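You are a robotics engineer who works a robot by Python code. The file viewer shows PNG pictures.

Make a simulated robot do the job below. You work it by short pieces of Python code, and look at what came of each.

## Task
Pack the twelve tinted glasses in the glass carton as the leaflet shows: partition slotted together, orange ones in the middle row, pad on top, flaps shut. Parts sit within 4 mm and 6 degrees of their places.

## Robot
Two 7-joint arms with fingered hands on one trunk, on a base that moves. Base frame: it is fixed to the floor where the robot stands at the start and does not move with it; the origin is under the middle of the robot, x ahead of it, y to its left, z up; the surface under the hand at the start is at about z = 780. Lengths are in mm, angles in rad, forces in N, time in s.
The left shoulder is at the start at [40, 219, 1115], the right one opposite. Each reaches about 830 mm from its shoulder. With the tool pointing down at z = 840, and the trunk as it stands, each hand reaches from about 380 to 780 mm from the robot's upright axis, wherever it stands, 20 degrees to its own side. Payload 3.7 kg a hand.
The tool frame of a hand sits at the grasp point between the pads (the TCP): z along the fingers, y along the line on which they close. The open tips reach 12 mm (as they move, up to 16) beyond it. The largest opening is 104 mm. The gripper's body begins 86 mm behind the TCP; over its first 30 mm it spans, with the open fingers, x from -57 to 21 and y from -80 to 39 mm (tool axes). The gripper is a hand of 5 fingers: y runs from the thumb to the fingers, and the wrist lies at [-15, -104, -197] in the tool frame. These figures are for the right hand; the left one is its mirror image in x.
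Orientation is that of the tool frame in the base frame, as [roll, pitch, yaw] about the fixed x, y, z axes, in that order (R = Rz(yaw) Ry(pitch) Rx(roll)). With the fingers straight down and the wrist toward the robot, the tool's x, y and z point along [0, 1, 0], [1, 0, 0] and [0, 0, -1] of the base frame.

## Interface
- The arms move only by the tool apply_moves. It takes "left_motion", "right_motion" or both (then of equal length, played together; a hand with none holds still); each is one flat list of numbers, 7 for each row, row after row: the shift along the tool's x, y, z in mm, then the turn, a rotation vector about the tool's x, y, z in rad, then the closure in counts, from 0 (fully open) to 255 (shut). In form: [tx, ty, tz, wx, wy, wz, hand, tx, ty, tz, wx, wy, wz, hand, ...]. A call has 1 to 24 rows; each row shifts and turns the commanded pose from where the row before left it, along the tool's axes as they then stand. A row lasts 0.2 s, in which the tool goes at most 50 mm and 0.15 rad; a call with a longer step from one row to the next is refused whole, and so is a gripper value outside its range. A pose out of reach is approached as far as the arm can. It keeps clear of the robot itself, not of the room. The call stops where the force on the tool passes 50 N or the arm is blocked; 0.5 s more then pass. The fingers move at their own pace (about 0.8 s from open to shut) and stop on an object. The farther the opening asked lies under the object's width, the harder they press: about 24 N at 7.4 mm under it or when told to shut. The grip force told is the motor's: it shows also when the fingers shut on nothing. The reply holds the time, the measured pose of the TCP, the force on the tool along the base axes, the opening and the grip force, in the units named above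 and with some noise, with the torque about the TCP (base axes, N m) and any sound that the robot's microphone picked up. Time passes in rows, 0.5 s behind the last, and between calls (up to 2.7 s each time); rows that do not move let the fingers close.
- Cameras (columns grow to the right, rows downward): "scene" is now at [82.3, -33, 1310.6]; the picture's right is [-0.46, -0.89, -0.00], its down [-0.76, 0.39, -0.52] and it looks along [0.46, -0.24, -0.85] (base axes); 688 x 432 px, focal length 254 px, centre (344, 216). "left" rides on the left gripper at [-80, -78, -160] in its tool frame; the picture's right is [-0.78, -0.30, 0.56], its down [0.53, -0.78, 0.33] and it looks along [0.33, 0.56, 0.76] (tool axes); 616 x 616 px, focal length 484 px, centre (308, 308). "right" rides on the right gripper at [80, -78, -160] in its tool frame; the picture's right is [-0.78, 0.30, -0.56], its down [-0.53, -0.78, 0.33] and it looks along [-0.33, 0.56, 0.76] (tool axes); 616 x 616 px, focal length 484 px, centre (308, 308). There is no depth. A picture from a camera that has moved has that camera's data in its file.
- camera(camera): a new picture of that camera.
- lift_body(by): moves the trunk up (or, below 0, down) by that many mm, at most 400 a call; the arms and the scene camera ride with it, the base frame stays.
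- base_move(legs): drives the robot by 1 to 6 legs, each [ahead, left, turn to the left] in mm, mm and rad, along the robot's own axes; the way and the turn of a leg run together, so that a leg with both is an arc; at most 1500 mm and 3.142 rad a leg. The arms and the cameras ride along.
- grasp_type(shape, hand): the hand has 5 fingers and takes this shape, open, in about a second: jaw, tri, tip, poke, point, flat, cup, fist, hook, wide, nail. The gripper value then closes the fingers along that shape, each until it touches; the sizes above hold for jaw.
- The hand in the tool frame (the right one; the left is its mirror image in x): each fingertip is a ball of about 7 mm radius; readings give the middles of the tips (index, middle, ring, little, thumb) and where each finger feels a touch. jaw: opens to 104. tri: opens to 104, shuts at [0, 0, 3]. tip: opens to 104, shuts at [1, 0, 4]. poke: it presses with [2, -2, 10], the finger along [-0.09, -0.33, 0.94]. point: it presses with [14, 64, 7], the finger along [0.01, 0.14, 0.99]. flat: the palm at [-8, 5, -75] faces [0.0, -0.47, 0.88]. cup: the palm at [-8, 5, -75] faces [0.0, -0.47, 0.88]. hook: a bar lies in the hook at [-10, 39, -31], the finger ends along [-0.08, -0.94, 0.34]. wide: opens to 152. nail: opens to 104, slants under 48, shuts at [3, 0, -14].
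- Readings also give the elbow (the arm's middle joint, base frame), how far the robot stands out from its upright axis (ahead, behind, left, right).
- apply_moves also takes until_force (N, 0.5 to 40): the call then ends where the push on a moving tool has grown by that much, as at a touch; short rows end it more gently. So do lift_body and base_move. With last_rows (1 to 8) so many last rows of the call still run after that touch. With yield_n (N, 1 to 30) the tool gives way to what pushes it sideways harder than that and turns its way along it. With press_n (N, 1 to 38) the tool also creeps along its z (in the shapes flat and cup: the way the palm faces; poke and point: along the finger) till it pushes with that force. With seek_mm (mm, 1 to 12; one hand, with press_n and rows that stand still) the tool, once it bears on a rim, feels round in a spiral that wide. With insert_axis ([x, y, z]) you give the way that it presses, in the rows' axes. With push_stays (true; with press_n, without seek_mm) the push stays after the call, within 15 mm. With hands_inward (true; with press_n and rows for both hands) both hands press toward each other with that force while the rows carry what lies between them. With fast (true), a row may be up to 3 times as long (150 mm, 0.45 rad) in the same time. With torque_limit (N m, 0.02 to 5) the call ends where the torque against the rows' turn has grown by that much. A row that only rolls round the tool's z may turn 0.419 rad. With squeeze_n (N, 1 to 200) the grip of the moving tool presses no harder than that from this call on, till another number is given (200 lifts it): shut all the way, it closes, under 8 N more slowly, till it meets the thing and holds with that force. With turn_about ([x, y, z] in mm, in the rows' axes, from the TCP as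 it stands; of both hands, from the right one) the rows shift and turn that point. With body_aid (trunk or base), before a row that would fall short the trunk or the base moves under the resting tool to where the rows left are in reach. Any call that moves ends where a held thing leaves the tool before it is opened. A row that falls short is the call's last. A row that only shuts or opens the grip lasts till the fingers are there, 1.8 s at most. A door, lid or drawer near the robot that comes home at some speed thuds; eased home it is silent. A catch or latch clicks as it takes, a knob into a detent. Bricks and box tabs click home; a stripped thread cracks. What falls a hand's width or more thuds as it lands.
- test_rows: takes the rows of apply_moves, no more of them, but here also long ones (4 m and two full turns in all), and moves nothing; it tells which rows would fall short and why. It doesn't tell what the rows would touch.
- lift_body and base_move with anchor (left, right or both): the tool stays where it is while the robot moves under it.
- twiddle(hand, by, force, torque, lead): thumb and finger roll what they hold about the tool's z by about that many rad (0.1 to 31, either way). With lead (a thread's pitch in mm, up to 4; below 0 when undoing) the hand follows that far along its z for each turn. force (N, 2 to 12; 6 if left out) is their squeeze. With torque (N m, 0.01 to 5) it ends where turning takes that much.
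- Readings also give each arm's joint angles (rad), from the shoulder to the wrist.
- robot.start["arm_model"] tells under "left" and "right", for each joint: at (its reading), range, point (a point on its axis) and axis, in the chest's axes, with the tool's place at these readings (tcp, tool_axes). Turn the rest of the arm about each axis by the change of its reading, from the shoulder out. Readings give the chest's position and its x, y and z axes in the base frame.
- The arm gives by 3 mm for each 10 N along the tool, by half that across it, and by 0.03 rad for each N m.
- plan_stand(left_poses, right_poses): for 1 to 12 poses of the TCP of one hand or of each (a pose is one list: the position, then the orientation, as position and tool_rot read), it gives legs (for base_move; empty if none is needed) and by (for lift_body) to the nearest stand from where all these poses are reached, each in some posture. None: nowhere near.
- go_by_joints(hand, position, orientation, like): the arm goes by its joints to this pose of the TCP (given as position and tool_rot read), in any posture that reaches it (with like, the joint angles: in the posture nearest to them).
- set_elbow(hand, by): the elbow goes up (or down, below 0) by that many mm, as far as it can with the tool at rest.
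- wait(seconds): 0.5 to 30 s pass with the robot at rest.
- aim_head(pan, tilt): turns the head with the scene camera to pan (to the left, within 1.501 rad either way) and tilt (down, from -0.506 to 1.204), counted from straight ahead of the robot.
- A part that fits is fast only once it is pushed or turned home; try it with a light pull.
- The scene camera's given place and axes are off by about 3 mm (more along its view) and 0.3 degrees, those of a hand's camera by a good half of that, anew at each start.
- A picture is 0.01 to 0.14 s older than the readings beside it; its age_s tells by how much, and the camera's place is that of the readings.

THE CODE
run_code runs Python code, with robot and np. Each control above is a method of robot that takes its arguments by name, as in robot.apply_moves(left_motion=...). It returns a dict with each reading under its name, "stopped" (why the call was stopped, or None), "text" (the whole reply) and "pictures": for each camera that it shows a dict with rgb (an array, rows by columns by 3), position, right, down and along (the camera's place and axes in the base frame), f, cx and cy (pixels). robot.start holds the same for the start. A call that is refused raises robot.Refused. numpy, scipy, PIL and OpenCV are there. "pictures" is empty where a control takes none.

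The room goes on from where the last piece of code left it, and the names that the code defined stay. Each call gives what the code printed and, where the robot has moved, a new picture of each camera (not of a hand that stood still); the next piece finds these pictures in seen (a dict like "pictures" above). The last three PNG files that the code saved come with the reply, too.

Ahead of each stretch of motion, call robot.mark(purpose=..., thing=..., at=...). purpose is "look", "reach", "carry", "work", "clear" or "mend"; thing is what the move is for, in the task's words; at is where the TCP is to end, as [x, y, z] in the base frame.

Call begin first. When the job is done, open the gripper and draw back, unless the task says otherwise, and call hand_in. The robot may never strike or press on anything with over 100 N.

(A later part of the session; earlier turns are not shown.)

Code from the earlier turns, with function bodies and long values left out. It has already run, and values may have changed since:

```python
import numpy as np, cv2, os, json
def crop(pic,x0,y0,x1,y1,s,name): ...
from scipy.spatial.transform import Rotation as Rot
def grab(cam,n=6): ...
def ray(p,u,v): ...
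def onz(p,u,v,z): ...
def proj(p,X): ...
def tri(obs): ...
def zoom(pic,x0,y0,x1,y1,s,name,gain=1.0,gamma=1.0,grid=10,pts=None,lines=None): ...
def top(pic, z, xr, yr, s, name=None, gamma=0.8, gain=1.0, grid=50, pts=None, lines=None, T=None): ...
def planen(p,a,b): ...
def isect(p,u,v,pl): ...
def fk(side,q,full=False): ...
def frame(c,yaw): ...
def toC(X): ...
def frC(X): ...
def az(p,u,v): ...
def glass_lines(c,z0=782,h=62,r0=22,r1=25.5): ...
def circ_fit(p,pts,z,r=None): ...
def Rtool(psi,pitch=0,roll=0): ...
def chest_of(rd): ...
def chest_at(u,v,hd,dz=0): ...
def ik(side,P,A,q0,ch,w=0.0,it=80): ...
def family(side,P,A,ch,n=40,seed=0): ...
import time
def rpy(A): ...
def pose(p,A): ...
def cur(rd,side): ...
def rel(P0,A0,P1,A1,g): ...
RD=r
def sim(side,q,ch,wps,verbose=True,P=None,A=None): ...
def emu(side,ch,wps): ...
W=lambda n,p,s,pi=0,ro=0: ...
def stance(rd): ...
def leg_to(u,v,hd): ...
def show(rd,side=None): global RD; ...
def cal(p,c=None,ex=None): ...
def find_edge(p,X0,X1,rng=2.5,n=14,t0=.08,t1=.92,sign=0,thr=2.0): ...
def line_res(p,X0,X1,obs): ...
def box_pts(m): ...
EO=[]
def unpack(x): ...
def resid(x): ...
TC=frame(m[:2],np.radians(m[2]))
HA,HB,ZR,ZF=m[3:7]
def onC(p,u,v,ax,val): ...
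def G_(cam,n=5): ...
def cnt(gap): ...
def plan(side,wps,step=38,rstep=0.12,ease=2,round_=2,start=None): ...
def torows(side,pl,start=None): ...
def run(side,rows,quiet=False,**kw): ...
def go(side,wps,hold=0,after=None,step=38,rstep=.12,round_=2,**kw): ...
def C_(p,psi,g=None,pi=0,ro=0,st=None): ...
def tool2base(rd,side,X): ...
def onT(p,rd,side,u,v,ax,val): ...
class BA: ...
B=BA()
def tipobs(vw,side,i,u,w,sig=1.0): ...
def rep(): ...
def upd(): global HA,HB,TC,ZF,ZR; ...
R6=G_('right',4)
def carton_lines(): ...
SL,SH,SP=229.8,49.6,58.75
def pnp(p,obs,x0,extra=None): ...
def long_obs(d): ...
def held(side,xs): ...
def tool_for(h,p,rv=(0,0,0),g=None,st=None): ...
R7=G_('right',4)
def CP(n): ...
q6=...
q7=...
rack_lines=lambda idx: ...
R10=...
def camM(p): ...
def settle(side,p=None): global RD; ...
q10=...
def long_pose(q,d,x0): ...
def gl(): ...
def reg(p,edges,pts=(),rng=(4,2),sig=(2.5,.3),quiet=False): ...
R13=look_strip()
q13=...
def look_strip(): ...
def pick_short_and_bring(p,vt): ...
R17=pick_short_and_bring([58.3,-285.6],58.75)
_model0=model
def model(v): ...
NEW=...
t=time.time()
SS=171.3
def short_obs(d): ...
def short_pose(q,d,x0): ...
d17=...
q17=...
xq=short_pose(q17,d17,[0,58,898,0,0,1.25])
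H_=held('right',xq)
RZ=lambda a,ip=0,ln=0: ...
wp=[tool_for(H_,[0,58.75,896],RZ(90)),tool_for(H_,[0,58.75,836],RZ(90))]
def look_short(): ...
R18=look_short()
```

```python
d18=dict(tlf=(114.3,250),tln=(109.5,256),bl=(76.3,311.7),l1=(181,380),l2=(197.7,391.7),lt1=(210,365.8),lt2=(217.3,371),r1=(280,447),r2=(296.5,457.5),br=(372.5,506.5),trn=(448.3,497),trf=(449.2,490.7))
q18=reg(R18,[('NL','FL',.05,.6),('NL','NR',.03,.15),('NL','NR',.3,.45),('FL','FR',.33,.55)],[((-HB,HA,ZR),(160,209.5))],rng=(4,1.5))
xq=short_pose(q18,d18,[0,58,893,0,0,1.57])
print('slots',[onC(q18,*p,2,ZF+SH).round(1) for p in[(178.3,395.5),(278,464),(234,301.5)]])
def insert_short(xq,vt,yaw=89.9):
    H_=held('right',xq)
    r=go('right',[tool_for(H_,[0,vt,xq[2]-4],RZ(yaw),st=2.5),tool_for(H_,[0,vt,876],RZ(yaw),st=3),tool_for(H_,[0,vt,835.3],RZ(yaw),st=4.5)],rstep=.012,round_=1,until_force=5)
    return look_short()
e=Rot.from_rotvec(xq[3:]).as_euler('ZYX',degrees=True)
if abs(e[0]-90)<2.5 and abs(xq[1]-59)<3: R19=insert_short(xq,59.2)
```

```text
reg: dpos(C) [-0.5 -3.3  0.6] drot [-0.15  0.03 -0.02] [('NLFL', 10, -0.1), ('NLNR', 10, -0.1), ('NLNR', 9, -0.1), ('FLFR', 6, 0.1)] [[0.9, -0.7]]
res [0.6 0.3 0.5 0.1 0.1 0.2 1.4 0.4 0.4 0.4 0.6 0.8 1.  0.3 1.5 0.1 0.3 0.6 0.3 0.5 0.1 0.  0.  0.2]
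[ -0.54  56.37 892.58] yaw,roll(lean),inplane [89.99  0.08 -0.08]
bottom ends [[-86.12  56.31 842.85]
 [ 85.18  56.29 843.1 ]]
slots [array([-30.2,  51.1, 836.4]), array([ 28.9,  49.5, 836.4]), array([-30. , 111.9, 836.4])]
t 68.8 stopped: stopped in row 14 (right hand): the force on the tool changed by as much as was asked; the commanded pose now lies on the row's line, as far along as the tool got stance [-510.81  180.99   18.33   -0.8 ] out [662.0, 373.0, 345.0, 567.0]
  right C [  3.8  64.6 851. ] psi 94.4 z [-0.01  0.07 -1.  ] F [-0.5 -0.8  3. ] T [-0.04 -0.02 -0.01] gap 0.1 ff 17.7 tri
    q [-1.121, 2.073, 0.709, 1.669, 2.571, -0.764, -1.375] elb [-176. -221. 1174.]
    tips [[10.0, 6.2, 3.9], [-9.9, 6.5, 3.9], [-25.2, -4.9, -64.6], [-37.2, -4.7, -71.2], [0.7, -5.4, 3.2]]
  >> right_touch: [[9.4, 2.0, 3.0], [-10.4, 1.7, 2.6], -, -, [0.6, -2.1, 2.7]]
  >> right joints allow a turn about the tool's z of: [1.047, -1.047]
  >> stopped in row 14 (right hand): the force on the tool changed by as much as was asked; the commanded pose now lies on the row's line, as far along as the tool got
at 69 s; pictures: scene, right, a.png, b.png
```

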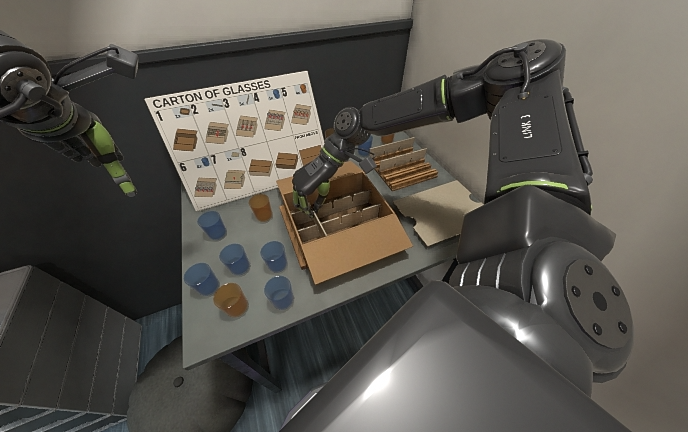

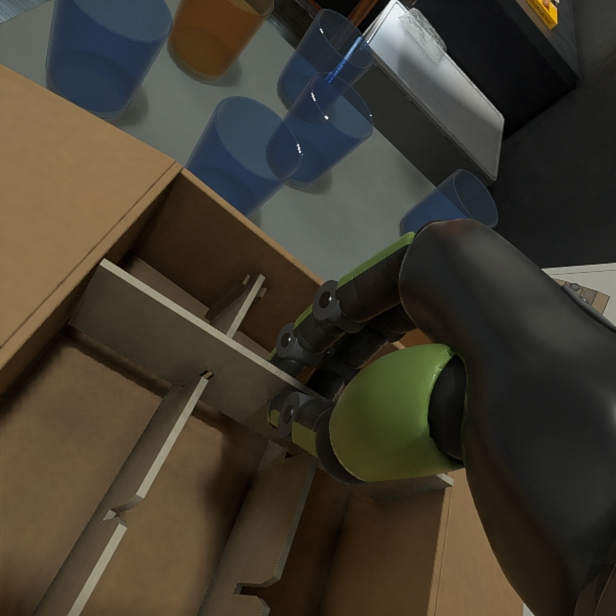

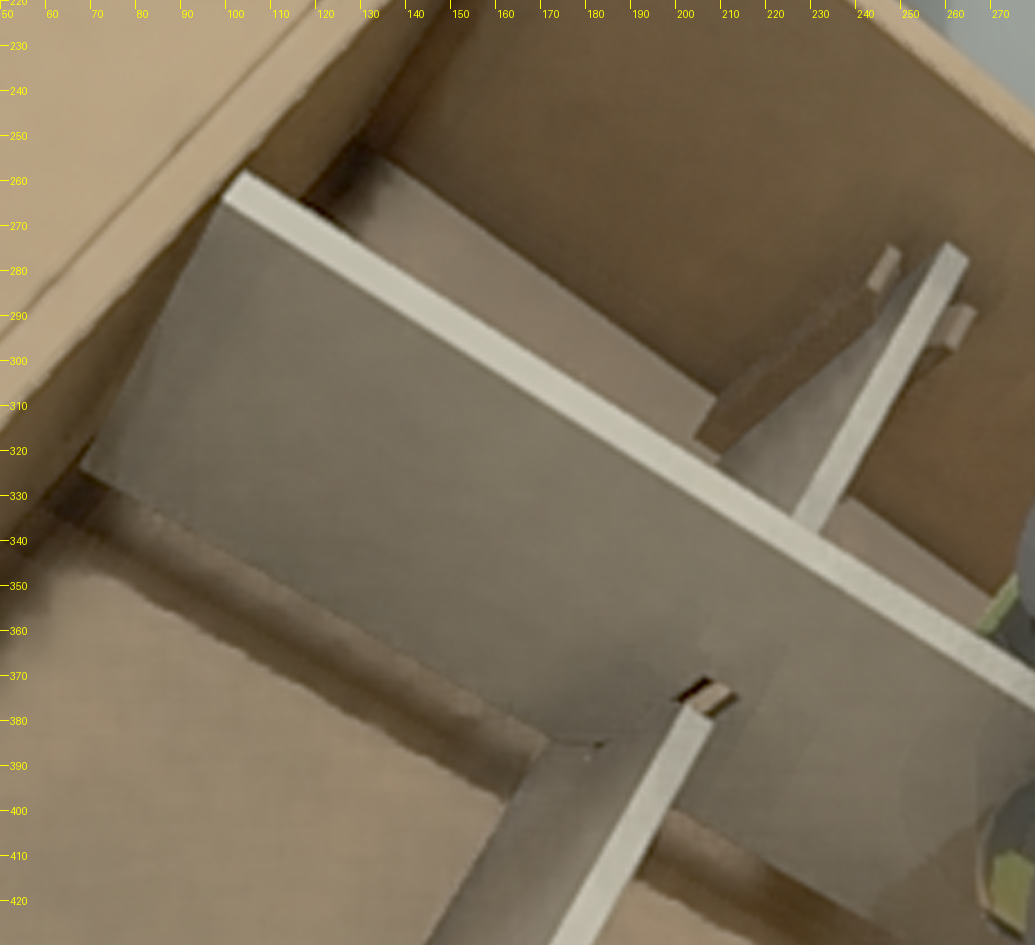

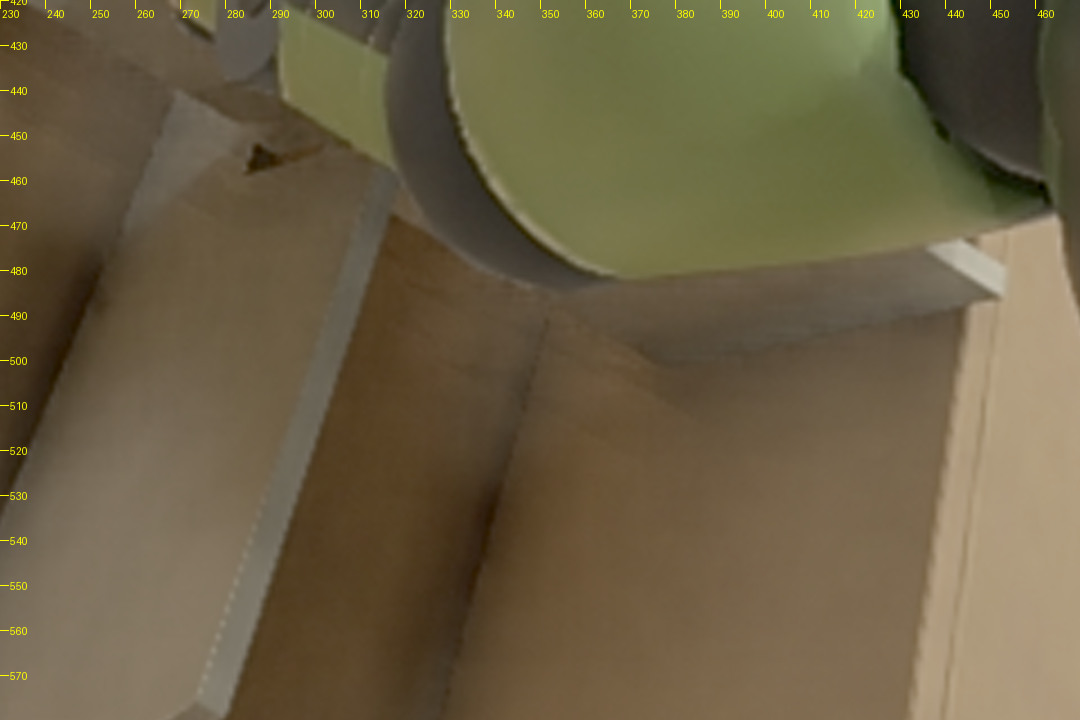

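```python
ZT=ZF+SH
q19=reg(R19,[('NL','FL',.05,.35),('NL','NR',.03,.15),('NL','NR',.3,.45),('FL','FR',.33,.55),('fNL','fFL',.03,.25)],[((-HB,HA,ZR),(181.5,173)),((-29.6,115.6,ZT),(262.7,275.8)),((-35.2,HA-6,ZF),(204,317.3))],rng=(2.5,1.5))
d19=dict(tlf=(104,257.5),tln=(99.3,264),bl=(67.5,323.7),l1=(172,384),lt1=(207,370.3),lt2=(214,375),br=(377,501),trn=(452.7,486.5),trf=(453.5,480))
xq=short_pose(q19,d19,[0,58,858,0,0,1.57])
print('tcp',toC(RD['right_position']),[onC(q19,*p,2,ZT).round(1) for p in[(141.7,496),(123,526),(276.5,577)]])
zoom(q19,0,130,500,616,2.4,'a.png',gamma=0.55,grid=20,lines=carton_lines())
```

```text
reg: dpos(C) [-0.2 -1.3 -0.5] drot [0.   0.09 0.15] [('NLFL', 10, 0.0), ('NLNR', 10, 0.1), ('NLNR', 9, 0.0), ('FLFR', 4, -0.1), ('fNLfFL', 10, -0.1)] [[-2.1, -0.9], [0.7, 0.5], [0.4, -0.5]]
res [0.1 0.4 0.1 0.1 0.5 1.4 4.4 1.3 0.6 0.1 0.3 0.2 0.3 0.  0.  0.1 0.3 0.1]
[ -0.15  62.59 859.45] yaw,roll(lean),inplane [92.97  1.38 -0.91]
bottom ends [[-84.82  56.97 808.51]
 [ 86.23  65.91 811.24]]
tcp [  3.84  64.62 851.  ] [array([-29.4,   6.3, 836.4]), array([-29.9,  -4.1, 836.4]), array([ 29.4,   4.7, 836.4])]
at 69 s; pictures: a.png
```

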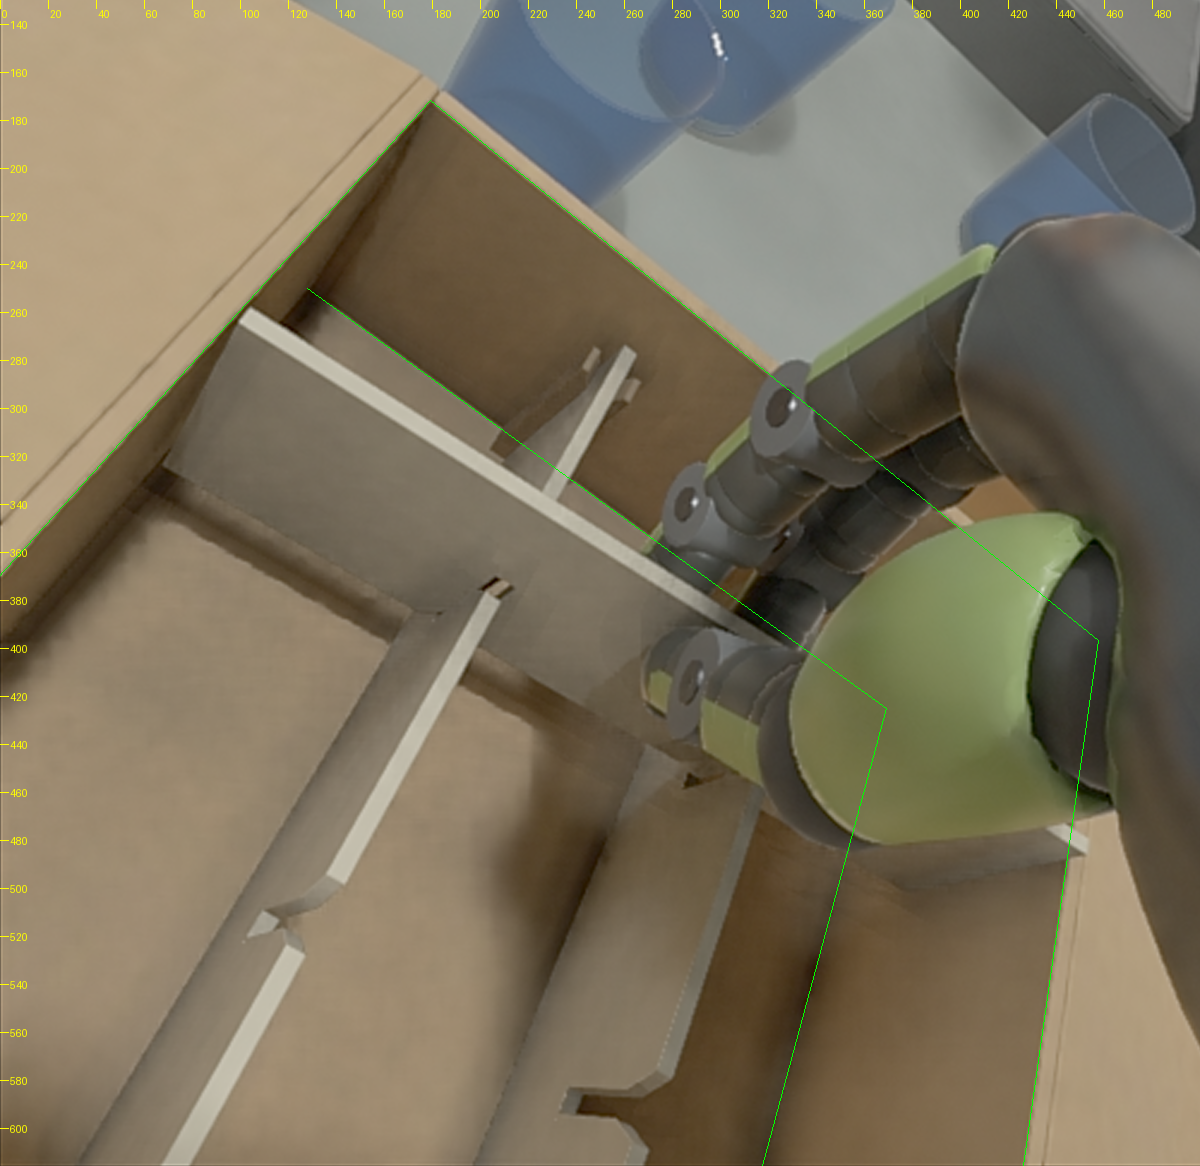

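```python
H_=held('right',xq)
r=go('right',[tool_for(H_,[0,59.6,859.2],RZ(90.8,-0.4,0.7),st=1.5),tool_for(H_,[0,59.4,835.3],RZ(90.3,0,0.3),st=4)],rstep=.02,round_=1,until_force=7)
R20=look_short()
```

```text
t 71.1 stopped: None stance [-510.08  180.9    18.33   -1.7 ] out [662.0, 374.0, 345.0, 566.0]
  right C [  4.   61.  827.9] psi 91.5 z [-0.02  0.09 -1.  ] F [ 0.3 -0.2  2.8] T [ 0.03 -0.02 -0.03] gap 0.1 ff 18.3 tri
    q [-1.138, 2.082, 0.641, 1.662, 2.662, -0.691, -1.447] elb [-172. -220. 1163.]
    tips [[8.3, 6.4, 3.3], [-9.9, 6.5, 3.9], [-25.2, -4.9, -64.6], [-37.2, -4.7, -71.2], [0.4, -6.3, 2.9]]
  >> right_touch: [[8.8, 2.1, 2.6], [-9.8, 0.7, 2.6], -, -, [0.0, -0.8, 3.1]]
  >> right joints allow a turn about the tool's z of: [1.047, -0.349]
at 71 s; pictures: scene, right, a.png, b.png
```

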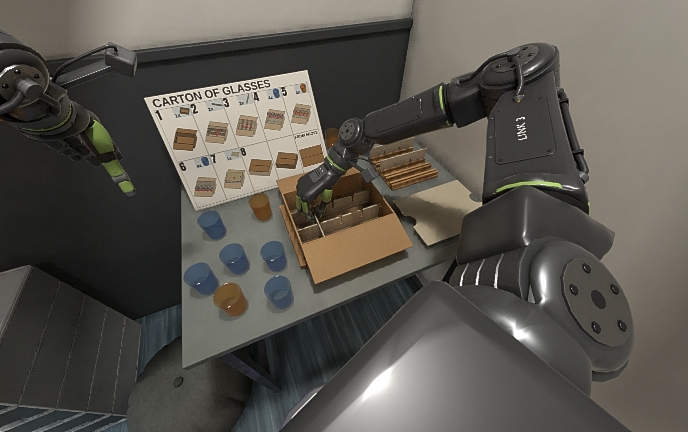

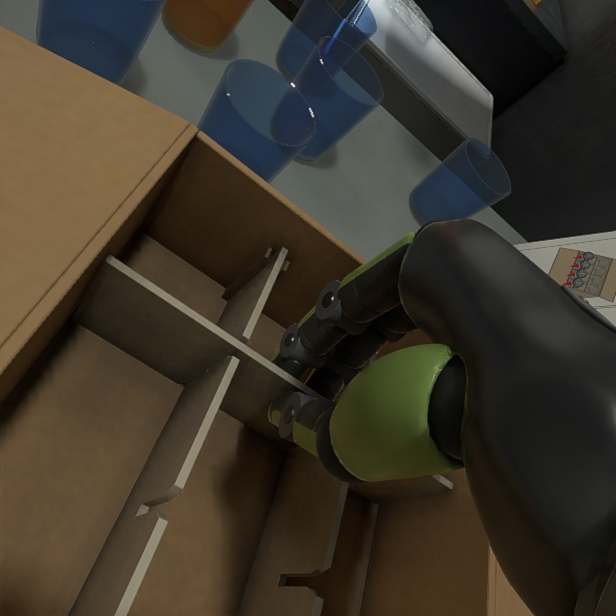

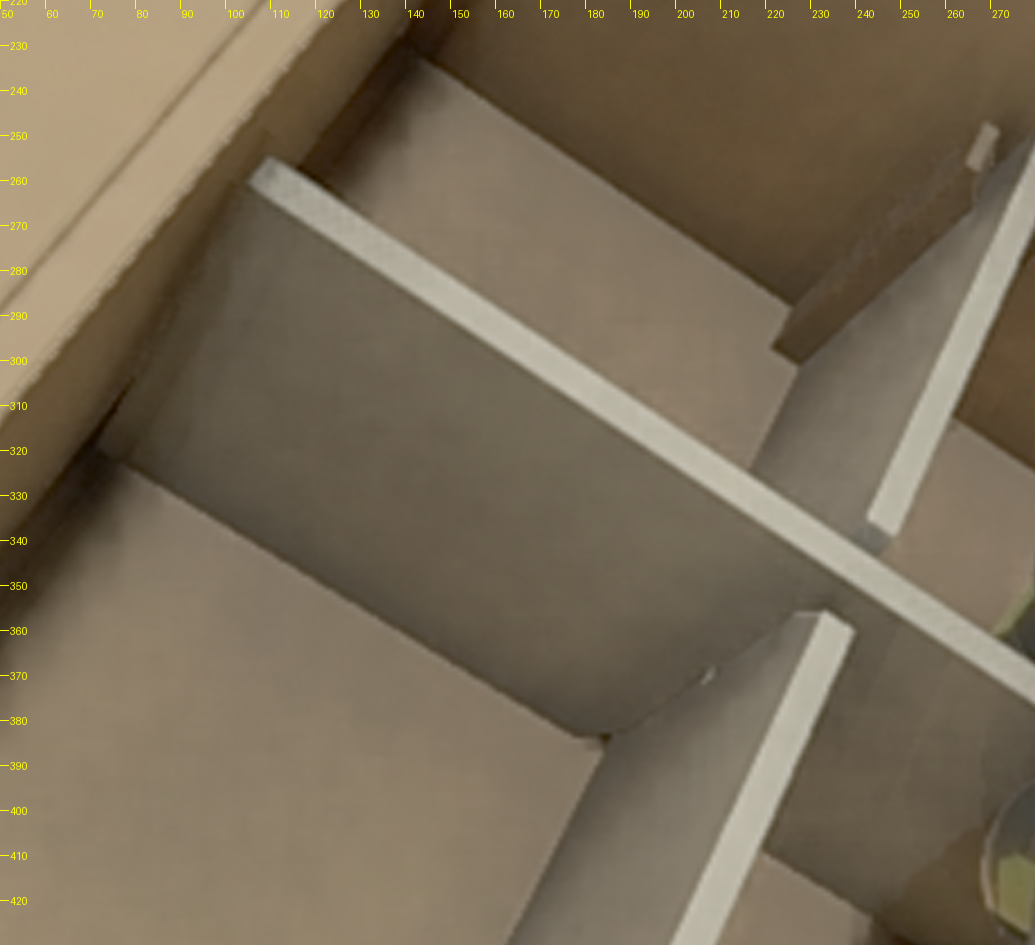

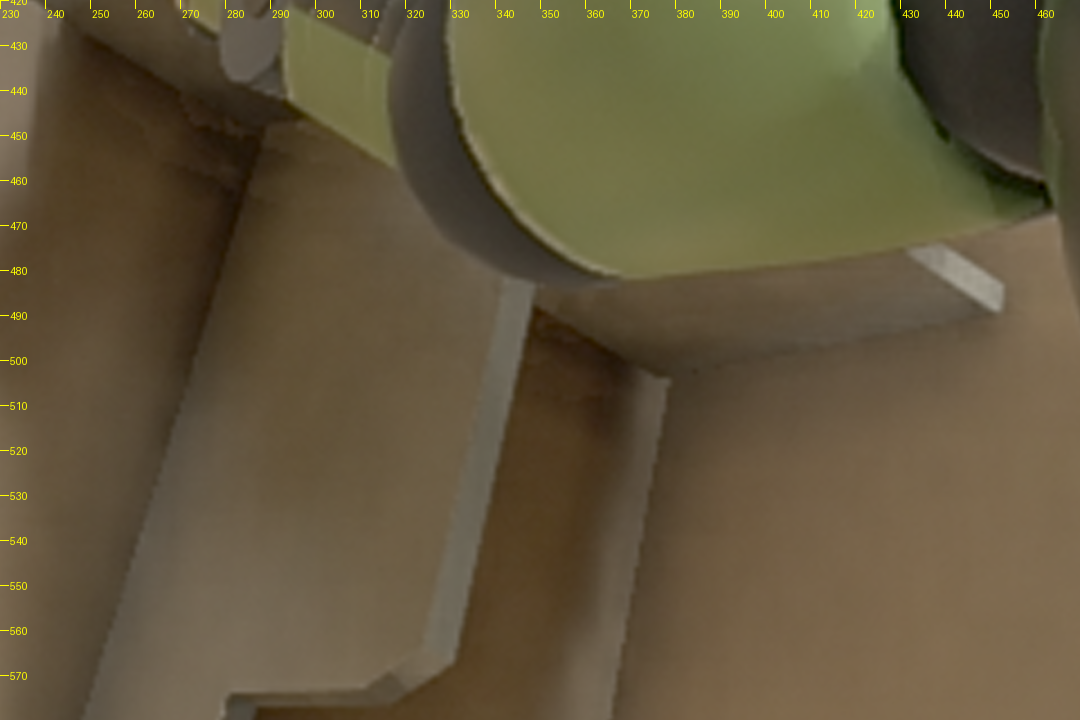

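```python
robot.mark(purpose='clear',thing='short partition strip',at=[*map(float,frC([4,55,900]))])
run('right',[[0,0,0,0,0,0,cnt(16)]],quiet=True)
P,A=cur(RD,'right')
r=go('right',[(P+[0,0,20],A,cnt(16),14),C_([6,50,900],86,cnt(16),st=28)])
def jpath(side,q1,n=11):
    ch=chest_of(RD);q0=np.array(RD[side+'_joint angles'])
    for t in np.linspace(0,1,n):
        p,a,pts,_=fk(side,q0+(q1-q0)*t,True);pts=toC(pts@ch[1].T+ch[0]);print('   tcp',toC(ch[1]@p+ch[0]).round(),'elb',pts[3].round(),'wr',pts[5].round(),'z',(TC[:3,:3].T@ch[1]@a)[:,2])
Ph,Ah=frC([129.6,-284.5,885]),Rtool(0)
q,e,pts=ik('right',Ph,Ah,[0.55,0.95,0,1.25,0.9,-1.3,0],chest_of(RD));print(q,e);jpath('right',q)
sim('right',q,chest_of(RD),[W('dn',[129.6,-284.5,832],0),W('up',[129.6,-284.5,903],0),W('mid',[84,-205,922],16),W('in',[0,0,920],72),W('in',[0,0,886],92),W('dn',[0,0,828],92),W('up',[0,0,900],86),W('s1',[201,-284,880],0),W('s1',[201,-284,832],0),W('s1',[201,-284,905],0),W('in',[0,-59,920],72),W('dn',[0,-59,828],92)])
```

```text
t 74.1 stopped: None stance [-509.69  180.97   18.33   -1.8 ] out [662.0, 374.0, 345.0, 567.0]
  right C [  8.2  49.1 901.6] psi 86.0 z [-0.  0. -1.] F [-0.3 -0.6  0.4] T [0.01 0.02 0.  ] gap 17.2 ff 0.1 tri
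    q [-0.81, 2.094, 0.497, 1.752, 2.515, -0.75, -1.126] elb [-195. -230. 1215.]
    tips [[9.0, 16.3, 2.9], [-8.9, 14.5, 3.7], [-26.1, -7.8, -54.6], [-37.4, -8.8, -61.7], [0.7, -16.1, 2.7]]
  >> right joints allow a turn about the tool's z of: [0.698, -1.571]
[ 0.36  1.12  0.18  1.26  0.99 -1.28 -0.07] 0.008518424896578787
   tcp [  7.  50. 903.] elb [-193. -228. 1214.] wr [  15.  -55. 1100.] z [-0. -0. -1.]
   tcp [ 39.  -1. 926.] elb [-217. -252. 1208.] wr [  19.  -98. 1126.] z [ 0.07 -0.04 -1.  ]
   tcp [ 64. -53. 945.] elb [-240. -272. 1194.] wr [  18. -141. 1146.] z [ 0.12 -0.08 -0.99]
   tcp [  81. -105.  959.] elb [-259. -288. 1176.] wr [  14. -181. 1158.] z [ 0.15 -0.11 -0.98]
   tcp [  92. -154.  965.] elb [-274. -300. 1152.] wr [   8. -218. 1162.] z [ 0.16 -0.14 -0.98]
   tcp [  99. -198.  965.] elb [-284. -307. 1125.] wr [   2. -250. 1159.] z [ 0.16 -0.15 -0.98]
   tcp [ 104. -235.  957.] elb [-288. -309. 1096.] wr [  -2. -276. 1150.] z [ 0.13 -0.15 -0.98]
   tcp [ 107. -263.  943.] elb [-287. -305. 1067.] wr [  -2. -294. 1135.] z [ 0.11 -0.13 -0.99]
   tcp [ 112. -281.  924.] elb [-281. -297. 1039.] wr [   2. -305. 1117.] z [ 0.07 -0.09 -0.99]
   tcp [ 119. -288.  904.] elb [-268. -283. 1013.] wr [  11. -307. 1099.] z [ 0.03 -0.05 -1.  ]
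   tcp [ 130. -284.  885.] elb [-252. -265.  992.] wr [  25. -299. 1082.] z [ 0.  0. -1.]
dn         [ 0.28  1.05  0.2   1.22  0.97 -1.17 -0.1 ] elb [-259. -257.  970.] vmin -263 err 0.0 marg 0.76
up         [ 0.4   1.14  0.17  1.26  1.   -1.32 -0.06] elb [-248. -266. 1000.] vmin -266 err 0.0 marg 0.69
mid        [ 0.19  1.13  0.34  1.58  1.14 -1.43 -0.1 ] elb [-273. -274.  987.] vmin -274 err 0.0 marg 0.58
in         [ 0.46  0.99 -0.02  1.86  1.5  -1.6  -0.52] elb [-232. -236.  965.] vmin -274 err 0.0 marg 0.41
in         [ 0.52  0.94 -0.12  1.7   1.59 -1.69 -0.91] elb [-220. -220.  957.] vmin -233 err 0.0 marg 0.31
dn         [ 0.4   0.9  -0.13  1.66  1.53 -1.6  -1.01] elb [-237. -219.  937.] vmin -220 err 0.0 marg 0.35
up         [ 0.5   0.96 -0.09  1.75  1.58 -1.66 -0.79] elb [-223. -225.  960.] vmin -225 err 0.0 marg 0.34
s1         [ 0.9   0.99 -0.16  0.8   0.88 -1.2  -0.26] elb [-178. -215. 1017.] vmin -251 err 0.0 marg 0.37
s1         [ 0.82  0.95 -0.14  0.75  0.9  -1.1  -0.29] elb [-182. -210. 1000.] vmin -214 err 0.0 marg 0.71
s1         [ 0.96  1.   -0.17  0.81  0.86 -1.25 -0.25] elb [-175. -216. 1028.] vmin -216 err 0.0 marg 0.73
in         [ 0.3   1.08  0.15  1.78  1.59 -1.61 -0.67] elb [-257. -260.  977.] vmin -264 err 0.0 marg 0.40
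dn         [ 0.3   0.97 -0.    1.59  1.59 -1.64 -1.15] elb [-254. -239.  947.] vmin -257 err 0.0 marg 0.36
at 74 s; pictures: scene, right
```

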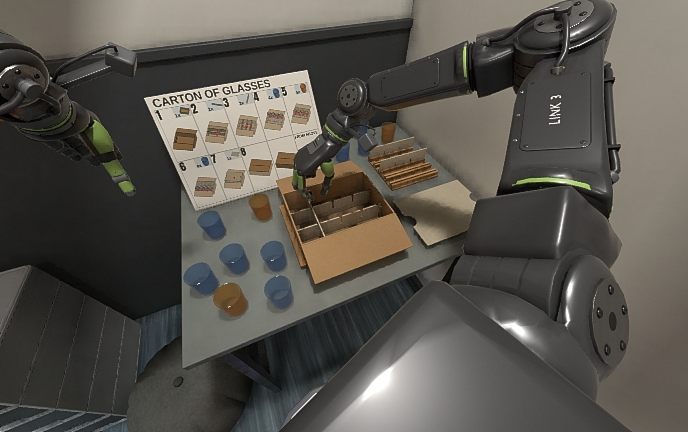

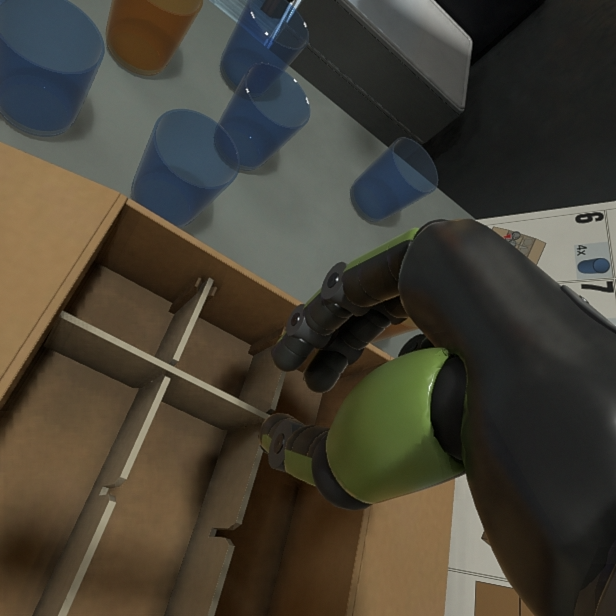

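```python
R21=G_('right',4)
robot.mark(purpose='reach',thing='second short partition strip',at=[*map(float,frC([129.6,-284.5,832]))])
Ph,Ah=frC([129.6,-284.5,860]),Rtool(0)
q,e,pts=ik('right',Ph,Ah,[0.42,1.02,0.12,1.25,0.93,-1.25,-0.1],chest_of(RD));print(q,e)
show(robot.go_by_joints(hand='right',position=Ph.tolist(),orientation=rpy(Ah).tolist(),like=q.tolist()),'right')
R22=G_('right',3);r22=cal(R22)
zoom(r22,40,130,520,616,2.2,'a.png',gamma=0.55,grid=20,pts=tool2base(RD,'right',RD['right_fingertips']),lines=rack_lines([0,2]))
```

```text
[ 0.32  1.07  0.21  1.24  0.96 -1.25 -0.09] 0.015699539993970325
t 76.7 stopped: None stance [-511.67  180.04   18.34   -0.7 ] out [662.0, 374.0, 345.0, 711.0]
  right C [ 129.8 -283.9  859.8] psi 0.2 z [-0.    0.01 -1.  ] F [-0.6 -0.6  0. ] T [ 0.01  0.02 -0.01] gap 17.2 ff 0.0 tri
    q [0.325, 1.072, 0.213, 1.25, 0.965, -1.253, -0.086] elb [-256. -258.  977.]
    tips [[9.0, 16.3, 2.9], [-8.9, 14.5, 3.7], [-26.1, -7.8, -54.6], [-37.4, -8.8, -61.7], [0.7, -16.1, 2.7]]
at 77 s; pictures: scene, right, a.png
```

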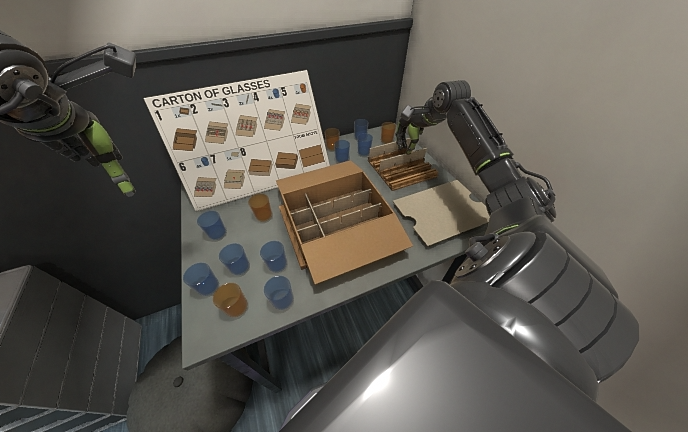

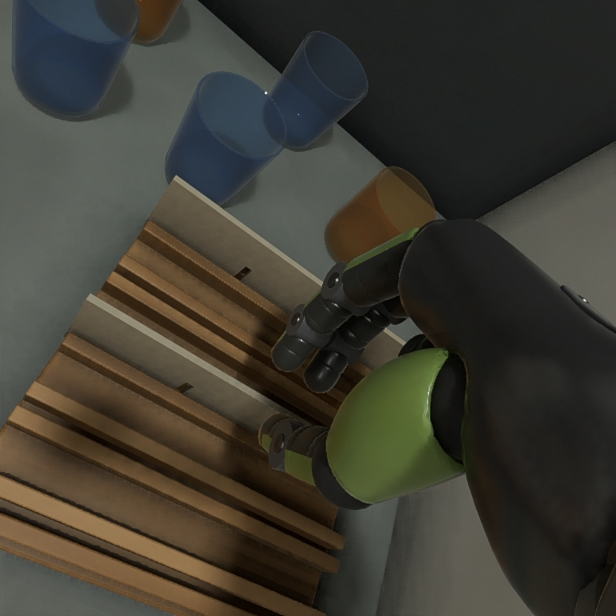

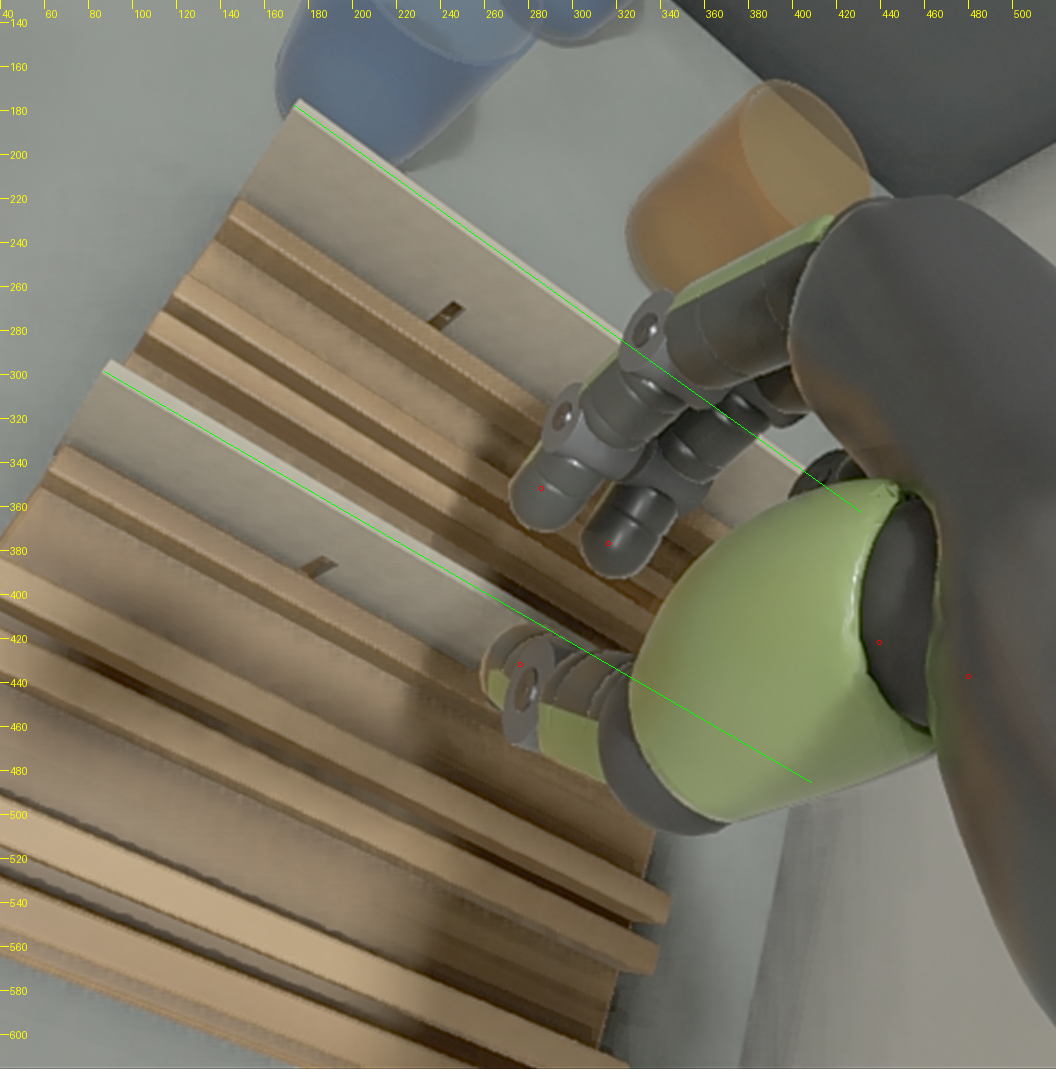

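```python
def pick_short_and_bring(p,vt):
    r=go('right',[C_([p[0],p[1],848],0,cnt(16),st=8),C_([p[0],p[1],832.3],0,cnt(16))],step=5,round_=1,until_force=4)
    if r['stopped'] or 'right_touch' in r['text']: return None
    r=run('right',[[0,0,0,0,0,0,255]],squeeze_n=18,quiet=True)
    p=toC(RD['right_position'])
    robot.mark(purpose='carry',thing='short partition strip',at=[*map(float,frC([0,vt,830]))])
    r=go('right',[C_([p[0],p[1],858],0,255,st=12),C_([p[0],p[1],903],0,st=25),C_([p[0]*.65,-205,922],16),C_([1,vt,920],72),C_([1,vt,891.5],72,st=10)],hold=2,rstep=.13)
    return look_short()
R23=pick_short_and_bring([130.2,-284.2],0)
```

```text
t 78.3 stopped: None stance [-511.85  179.91   18.33   -0.7 ] out [662.0, 374.0, 344.0, 712.0]
  right C [ 131.3 -284.1  832.1] psi -0.3 z [ 0.01 -0.   -1.  ] F [-0.1  0.2  0.3] T [-0.01  0.02  0.03] gap 17.2 ff 0.0 tri
    q [0.284, 1.037, 0.216, 1.232, 0.942, -1.187, -0.094] elb [-257. -252.  965.]
    tips [[9.0, 16.3, 2.9], [-8.9, 14.5, 3.7], [-26.1, -7.8, -54.6], [-37.4, -8.8, -61.7], [0.7, -16.1, 2.7]]
  >> right joints allow a turn about the tool's z of: [2.094, -0.873]
t 84.1 stopped: None stance [-509.97  180.82   18.33   -1.5 ] out [662.0, 374.0, 345.0, 554.0]
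  right C [ -0.6  -2.3 889.6] psi 71.8 z [-0.   -0.01 -1.  ] F [ 0.2  0.1 -0.6] T [0.02 0.02 0.02] gap 0.2 ff 17.9 tri
    q [0.379, 0.963, -0.005, 1.859, 1.461, -1.564, -0.557] elb [-239. -233.  951.]
    tips [[9.3, 4.9, 4.2], [-9.4, 4.5, 3.4], [-25.4, -4.9, -65.5], [-36.9, -5.3, -69.4], [0.2, -7.2, 2.3]]
  >> left_mean force: [0.49, 0.19, 0.11]
  >> right_mean force: [-0.21, -0.14, 0.25]
  >> right_touch: [[8.6, 0.6, 3.3], [-8.8, 0.9, 2.6], -, -, [0.3, -1.3, 3.2]]
  >> right joints allow a turn about the tool's z of: [3.142, -2.618]
at 84 s; pictures: scene, right, a.png, b.png
```

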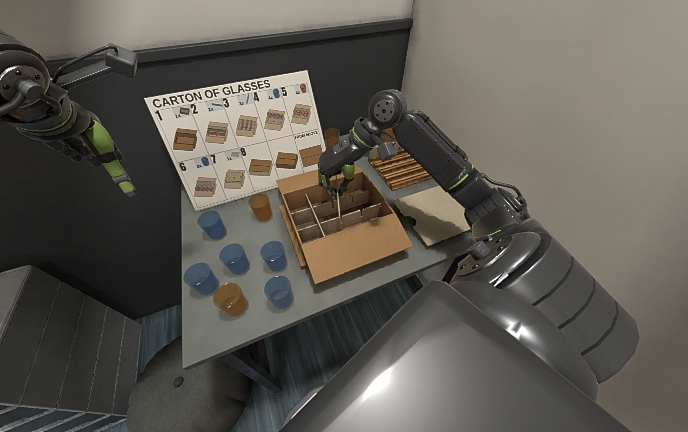

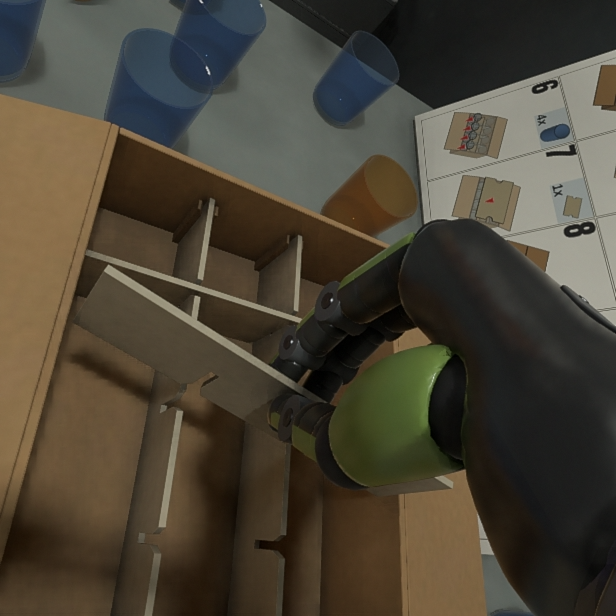

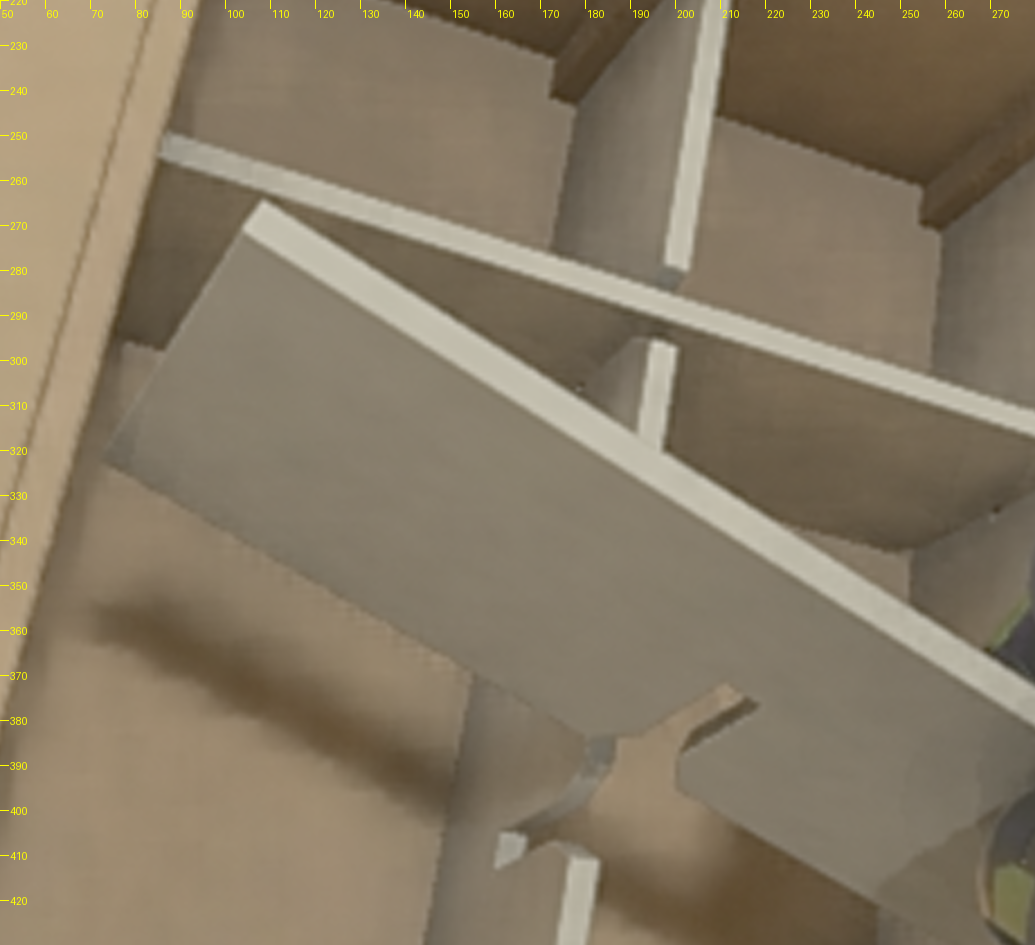

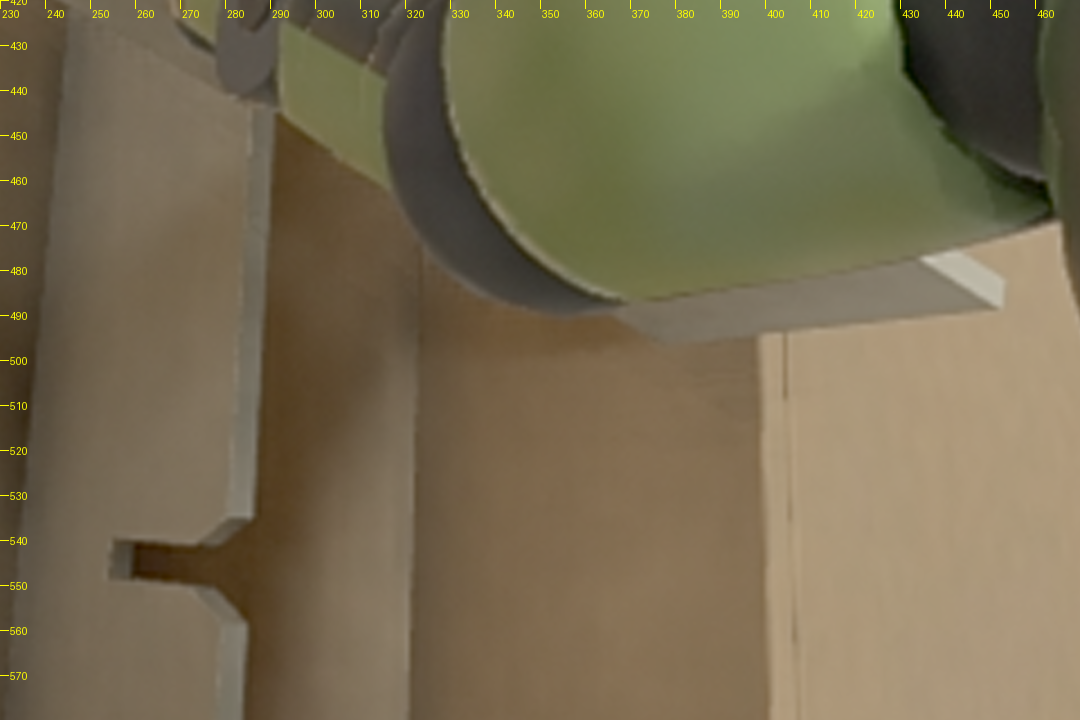

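```python
d23=dict(tlf=(108.3,264),tln=(103.7,270.3),bl=(72.7,322),l1=(181.5,383.5),l2=(200.3,395),lt1=(211.5,371.5),lt2=(218.7,376.3),br=(378,496.3),trn=(452.7,488.7),trf=(453.3,482.2))
q23=reg(R23,[('NL','FL',.05,.6),('NL','NR',.03,.6),('FL','FR',.68,.85),('fFL','fFR',.68,.85)],[((-35.2,HA-6,ZF),(172.3,241)),((23.4,HA-6,ZF),(254.2,268.3)),((29.3,-SP,ZT-25),(256.7,544))],rng=(2,1.5))
xq=short_pose(q23,d23,[0,0,898,0,0,1.25])
print('slots',[onC(q23,*p,2,ZT).round(1) for p in[(200.5,279.5),(197.3,295.7),(179.7,410.3),(283.7,534.7),(281.5,557.7)]])
H_=held('right',xq)
r=go('right',[tool_for(H_,[0,0.3,896],RZ(78),st=4),tool_for(H_,[0,0.5,893],RZ(90),st=4)],rstep=.06,round_=1.5,hold=2)
R24=look_short()
```

```text
reg: dpos(C) [-1.   0.5  0.6] drot [-0.08  0.04  0.06] [('NLFL', 10, 0.1), ('NLNR', 10, -0.1), ('FLFR', 10, -0.2), ('fFLfFR', 10, 0.0)] [[-0.3, 0.4], [0.2, 1.4], [0.8, -0.1]]
res [0.4 0.1 0.3 0.2 0.2 0.6 0.1 0.1 0.6 0.8 0.6 0.7 0.6 0.2 0.1 0.2 0.2 0.2 0.4 0.2]
[ -1.54  -2.43 897.9 ] yaw,roll(lean),inplane [71.15  2.59 -0.06]
bottom ends [[-83.28  23.09 848.26]
 [ 78.84 -32.24 848.45]]
slots [array([-29.7,  63.9, 836.4]), array([-30.1,  54.5, 836.4]), array([-30. ,  -4. , 836.4]), array([ 29.4, -53.7, 836.4]), array([ 29. , -63.5, 836.4])]
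t 86.2 stopped: None stance [-509.77  180.85   18.33   -1.5 ] out [662.0, 374.0, 345.0, 542.0]
  right C [  1.4   3.  885.4] psi 90.8 z [-0.01  0.04 -1.  ] F [-0.4  0.3  0.5] T [-0.01 -0.01  0.02] gap 0.2 ff 18.3 tri
    q [0.496, 0.92, -0.089, 1.695, 1.599, -1.684, -0.904] elb [-223. -217.  953.]
    tips [[8.6, 4.9, 3.0], [-9.4, 4.5, 3.4], [-25.3, -3.8, -65.1], [-36.9, -5.3, -69.4], [0.2, -7.2, 2.3]]
  >> left_mean force: [-0.42, -0.26, 0.11]
  >> right_mean force: [0.14, -0.25, 0.35]
  >> right_touch: [[8.6, 1.4, 3.5], [-9.6, 0.5, 2.8], -, -, [-0.3, -2.0, 3.0]]
  >> right joints allow a turn about the tool's z of: [3.491, -2.269]
at 86 s; pictures: scene, right, a.png, b.png
```

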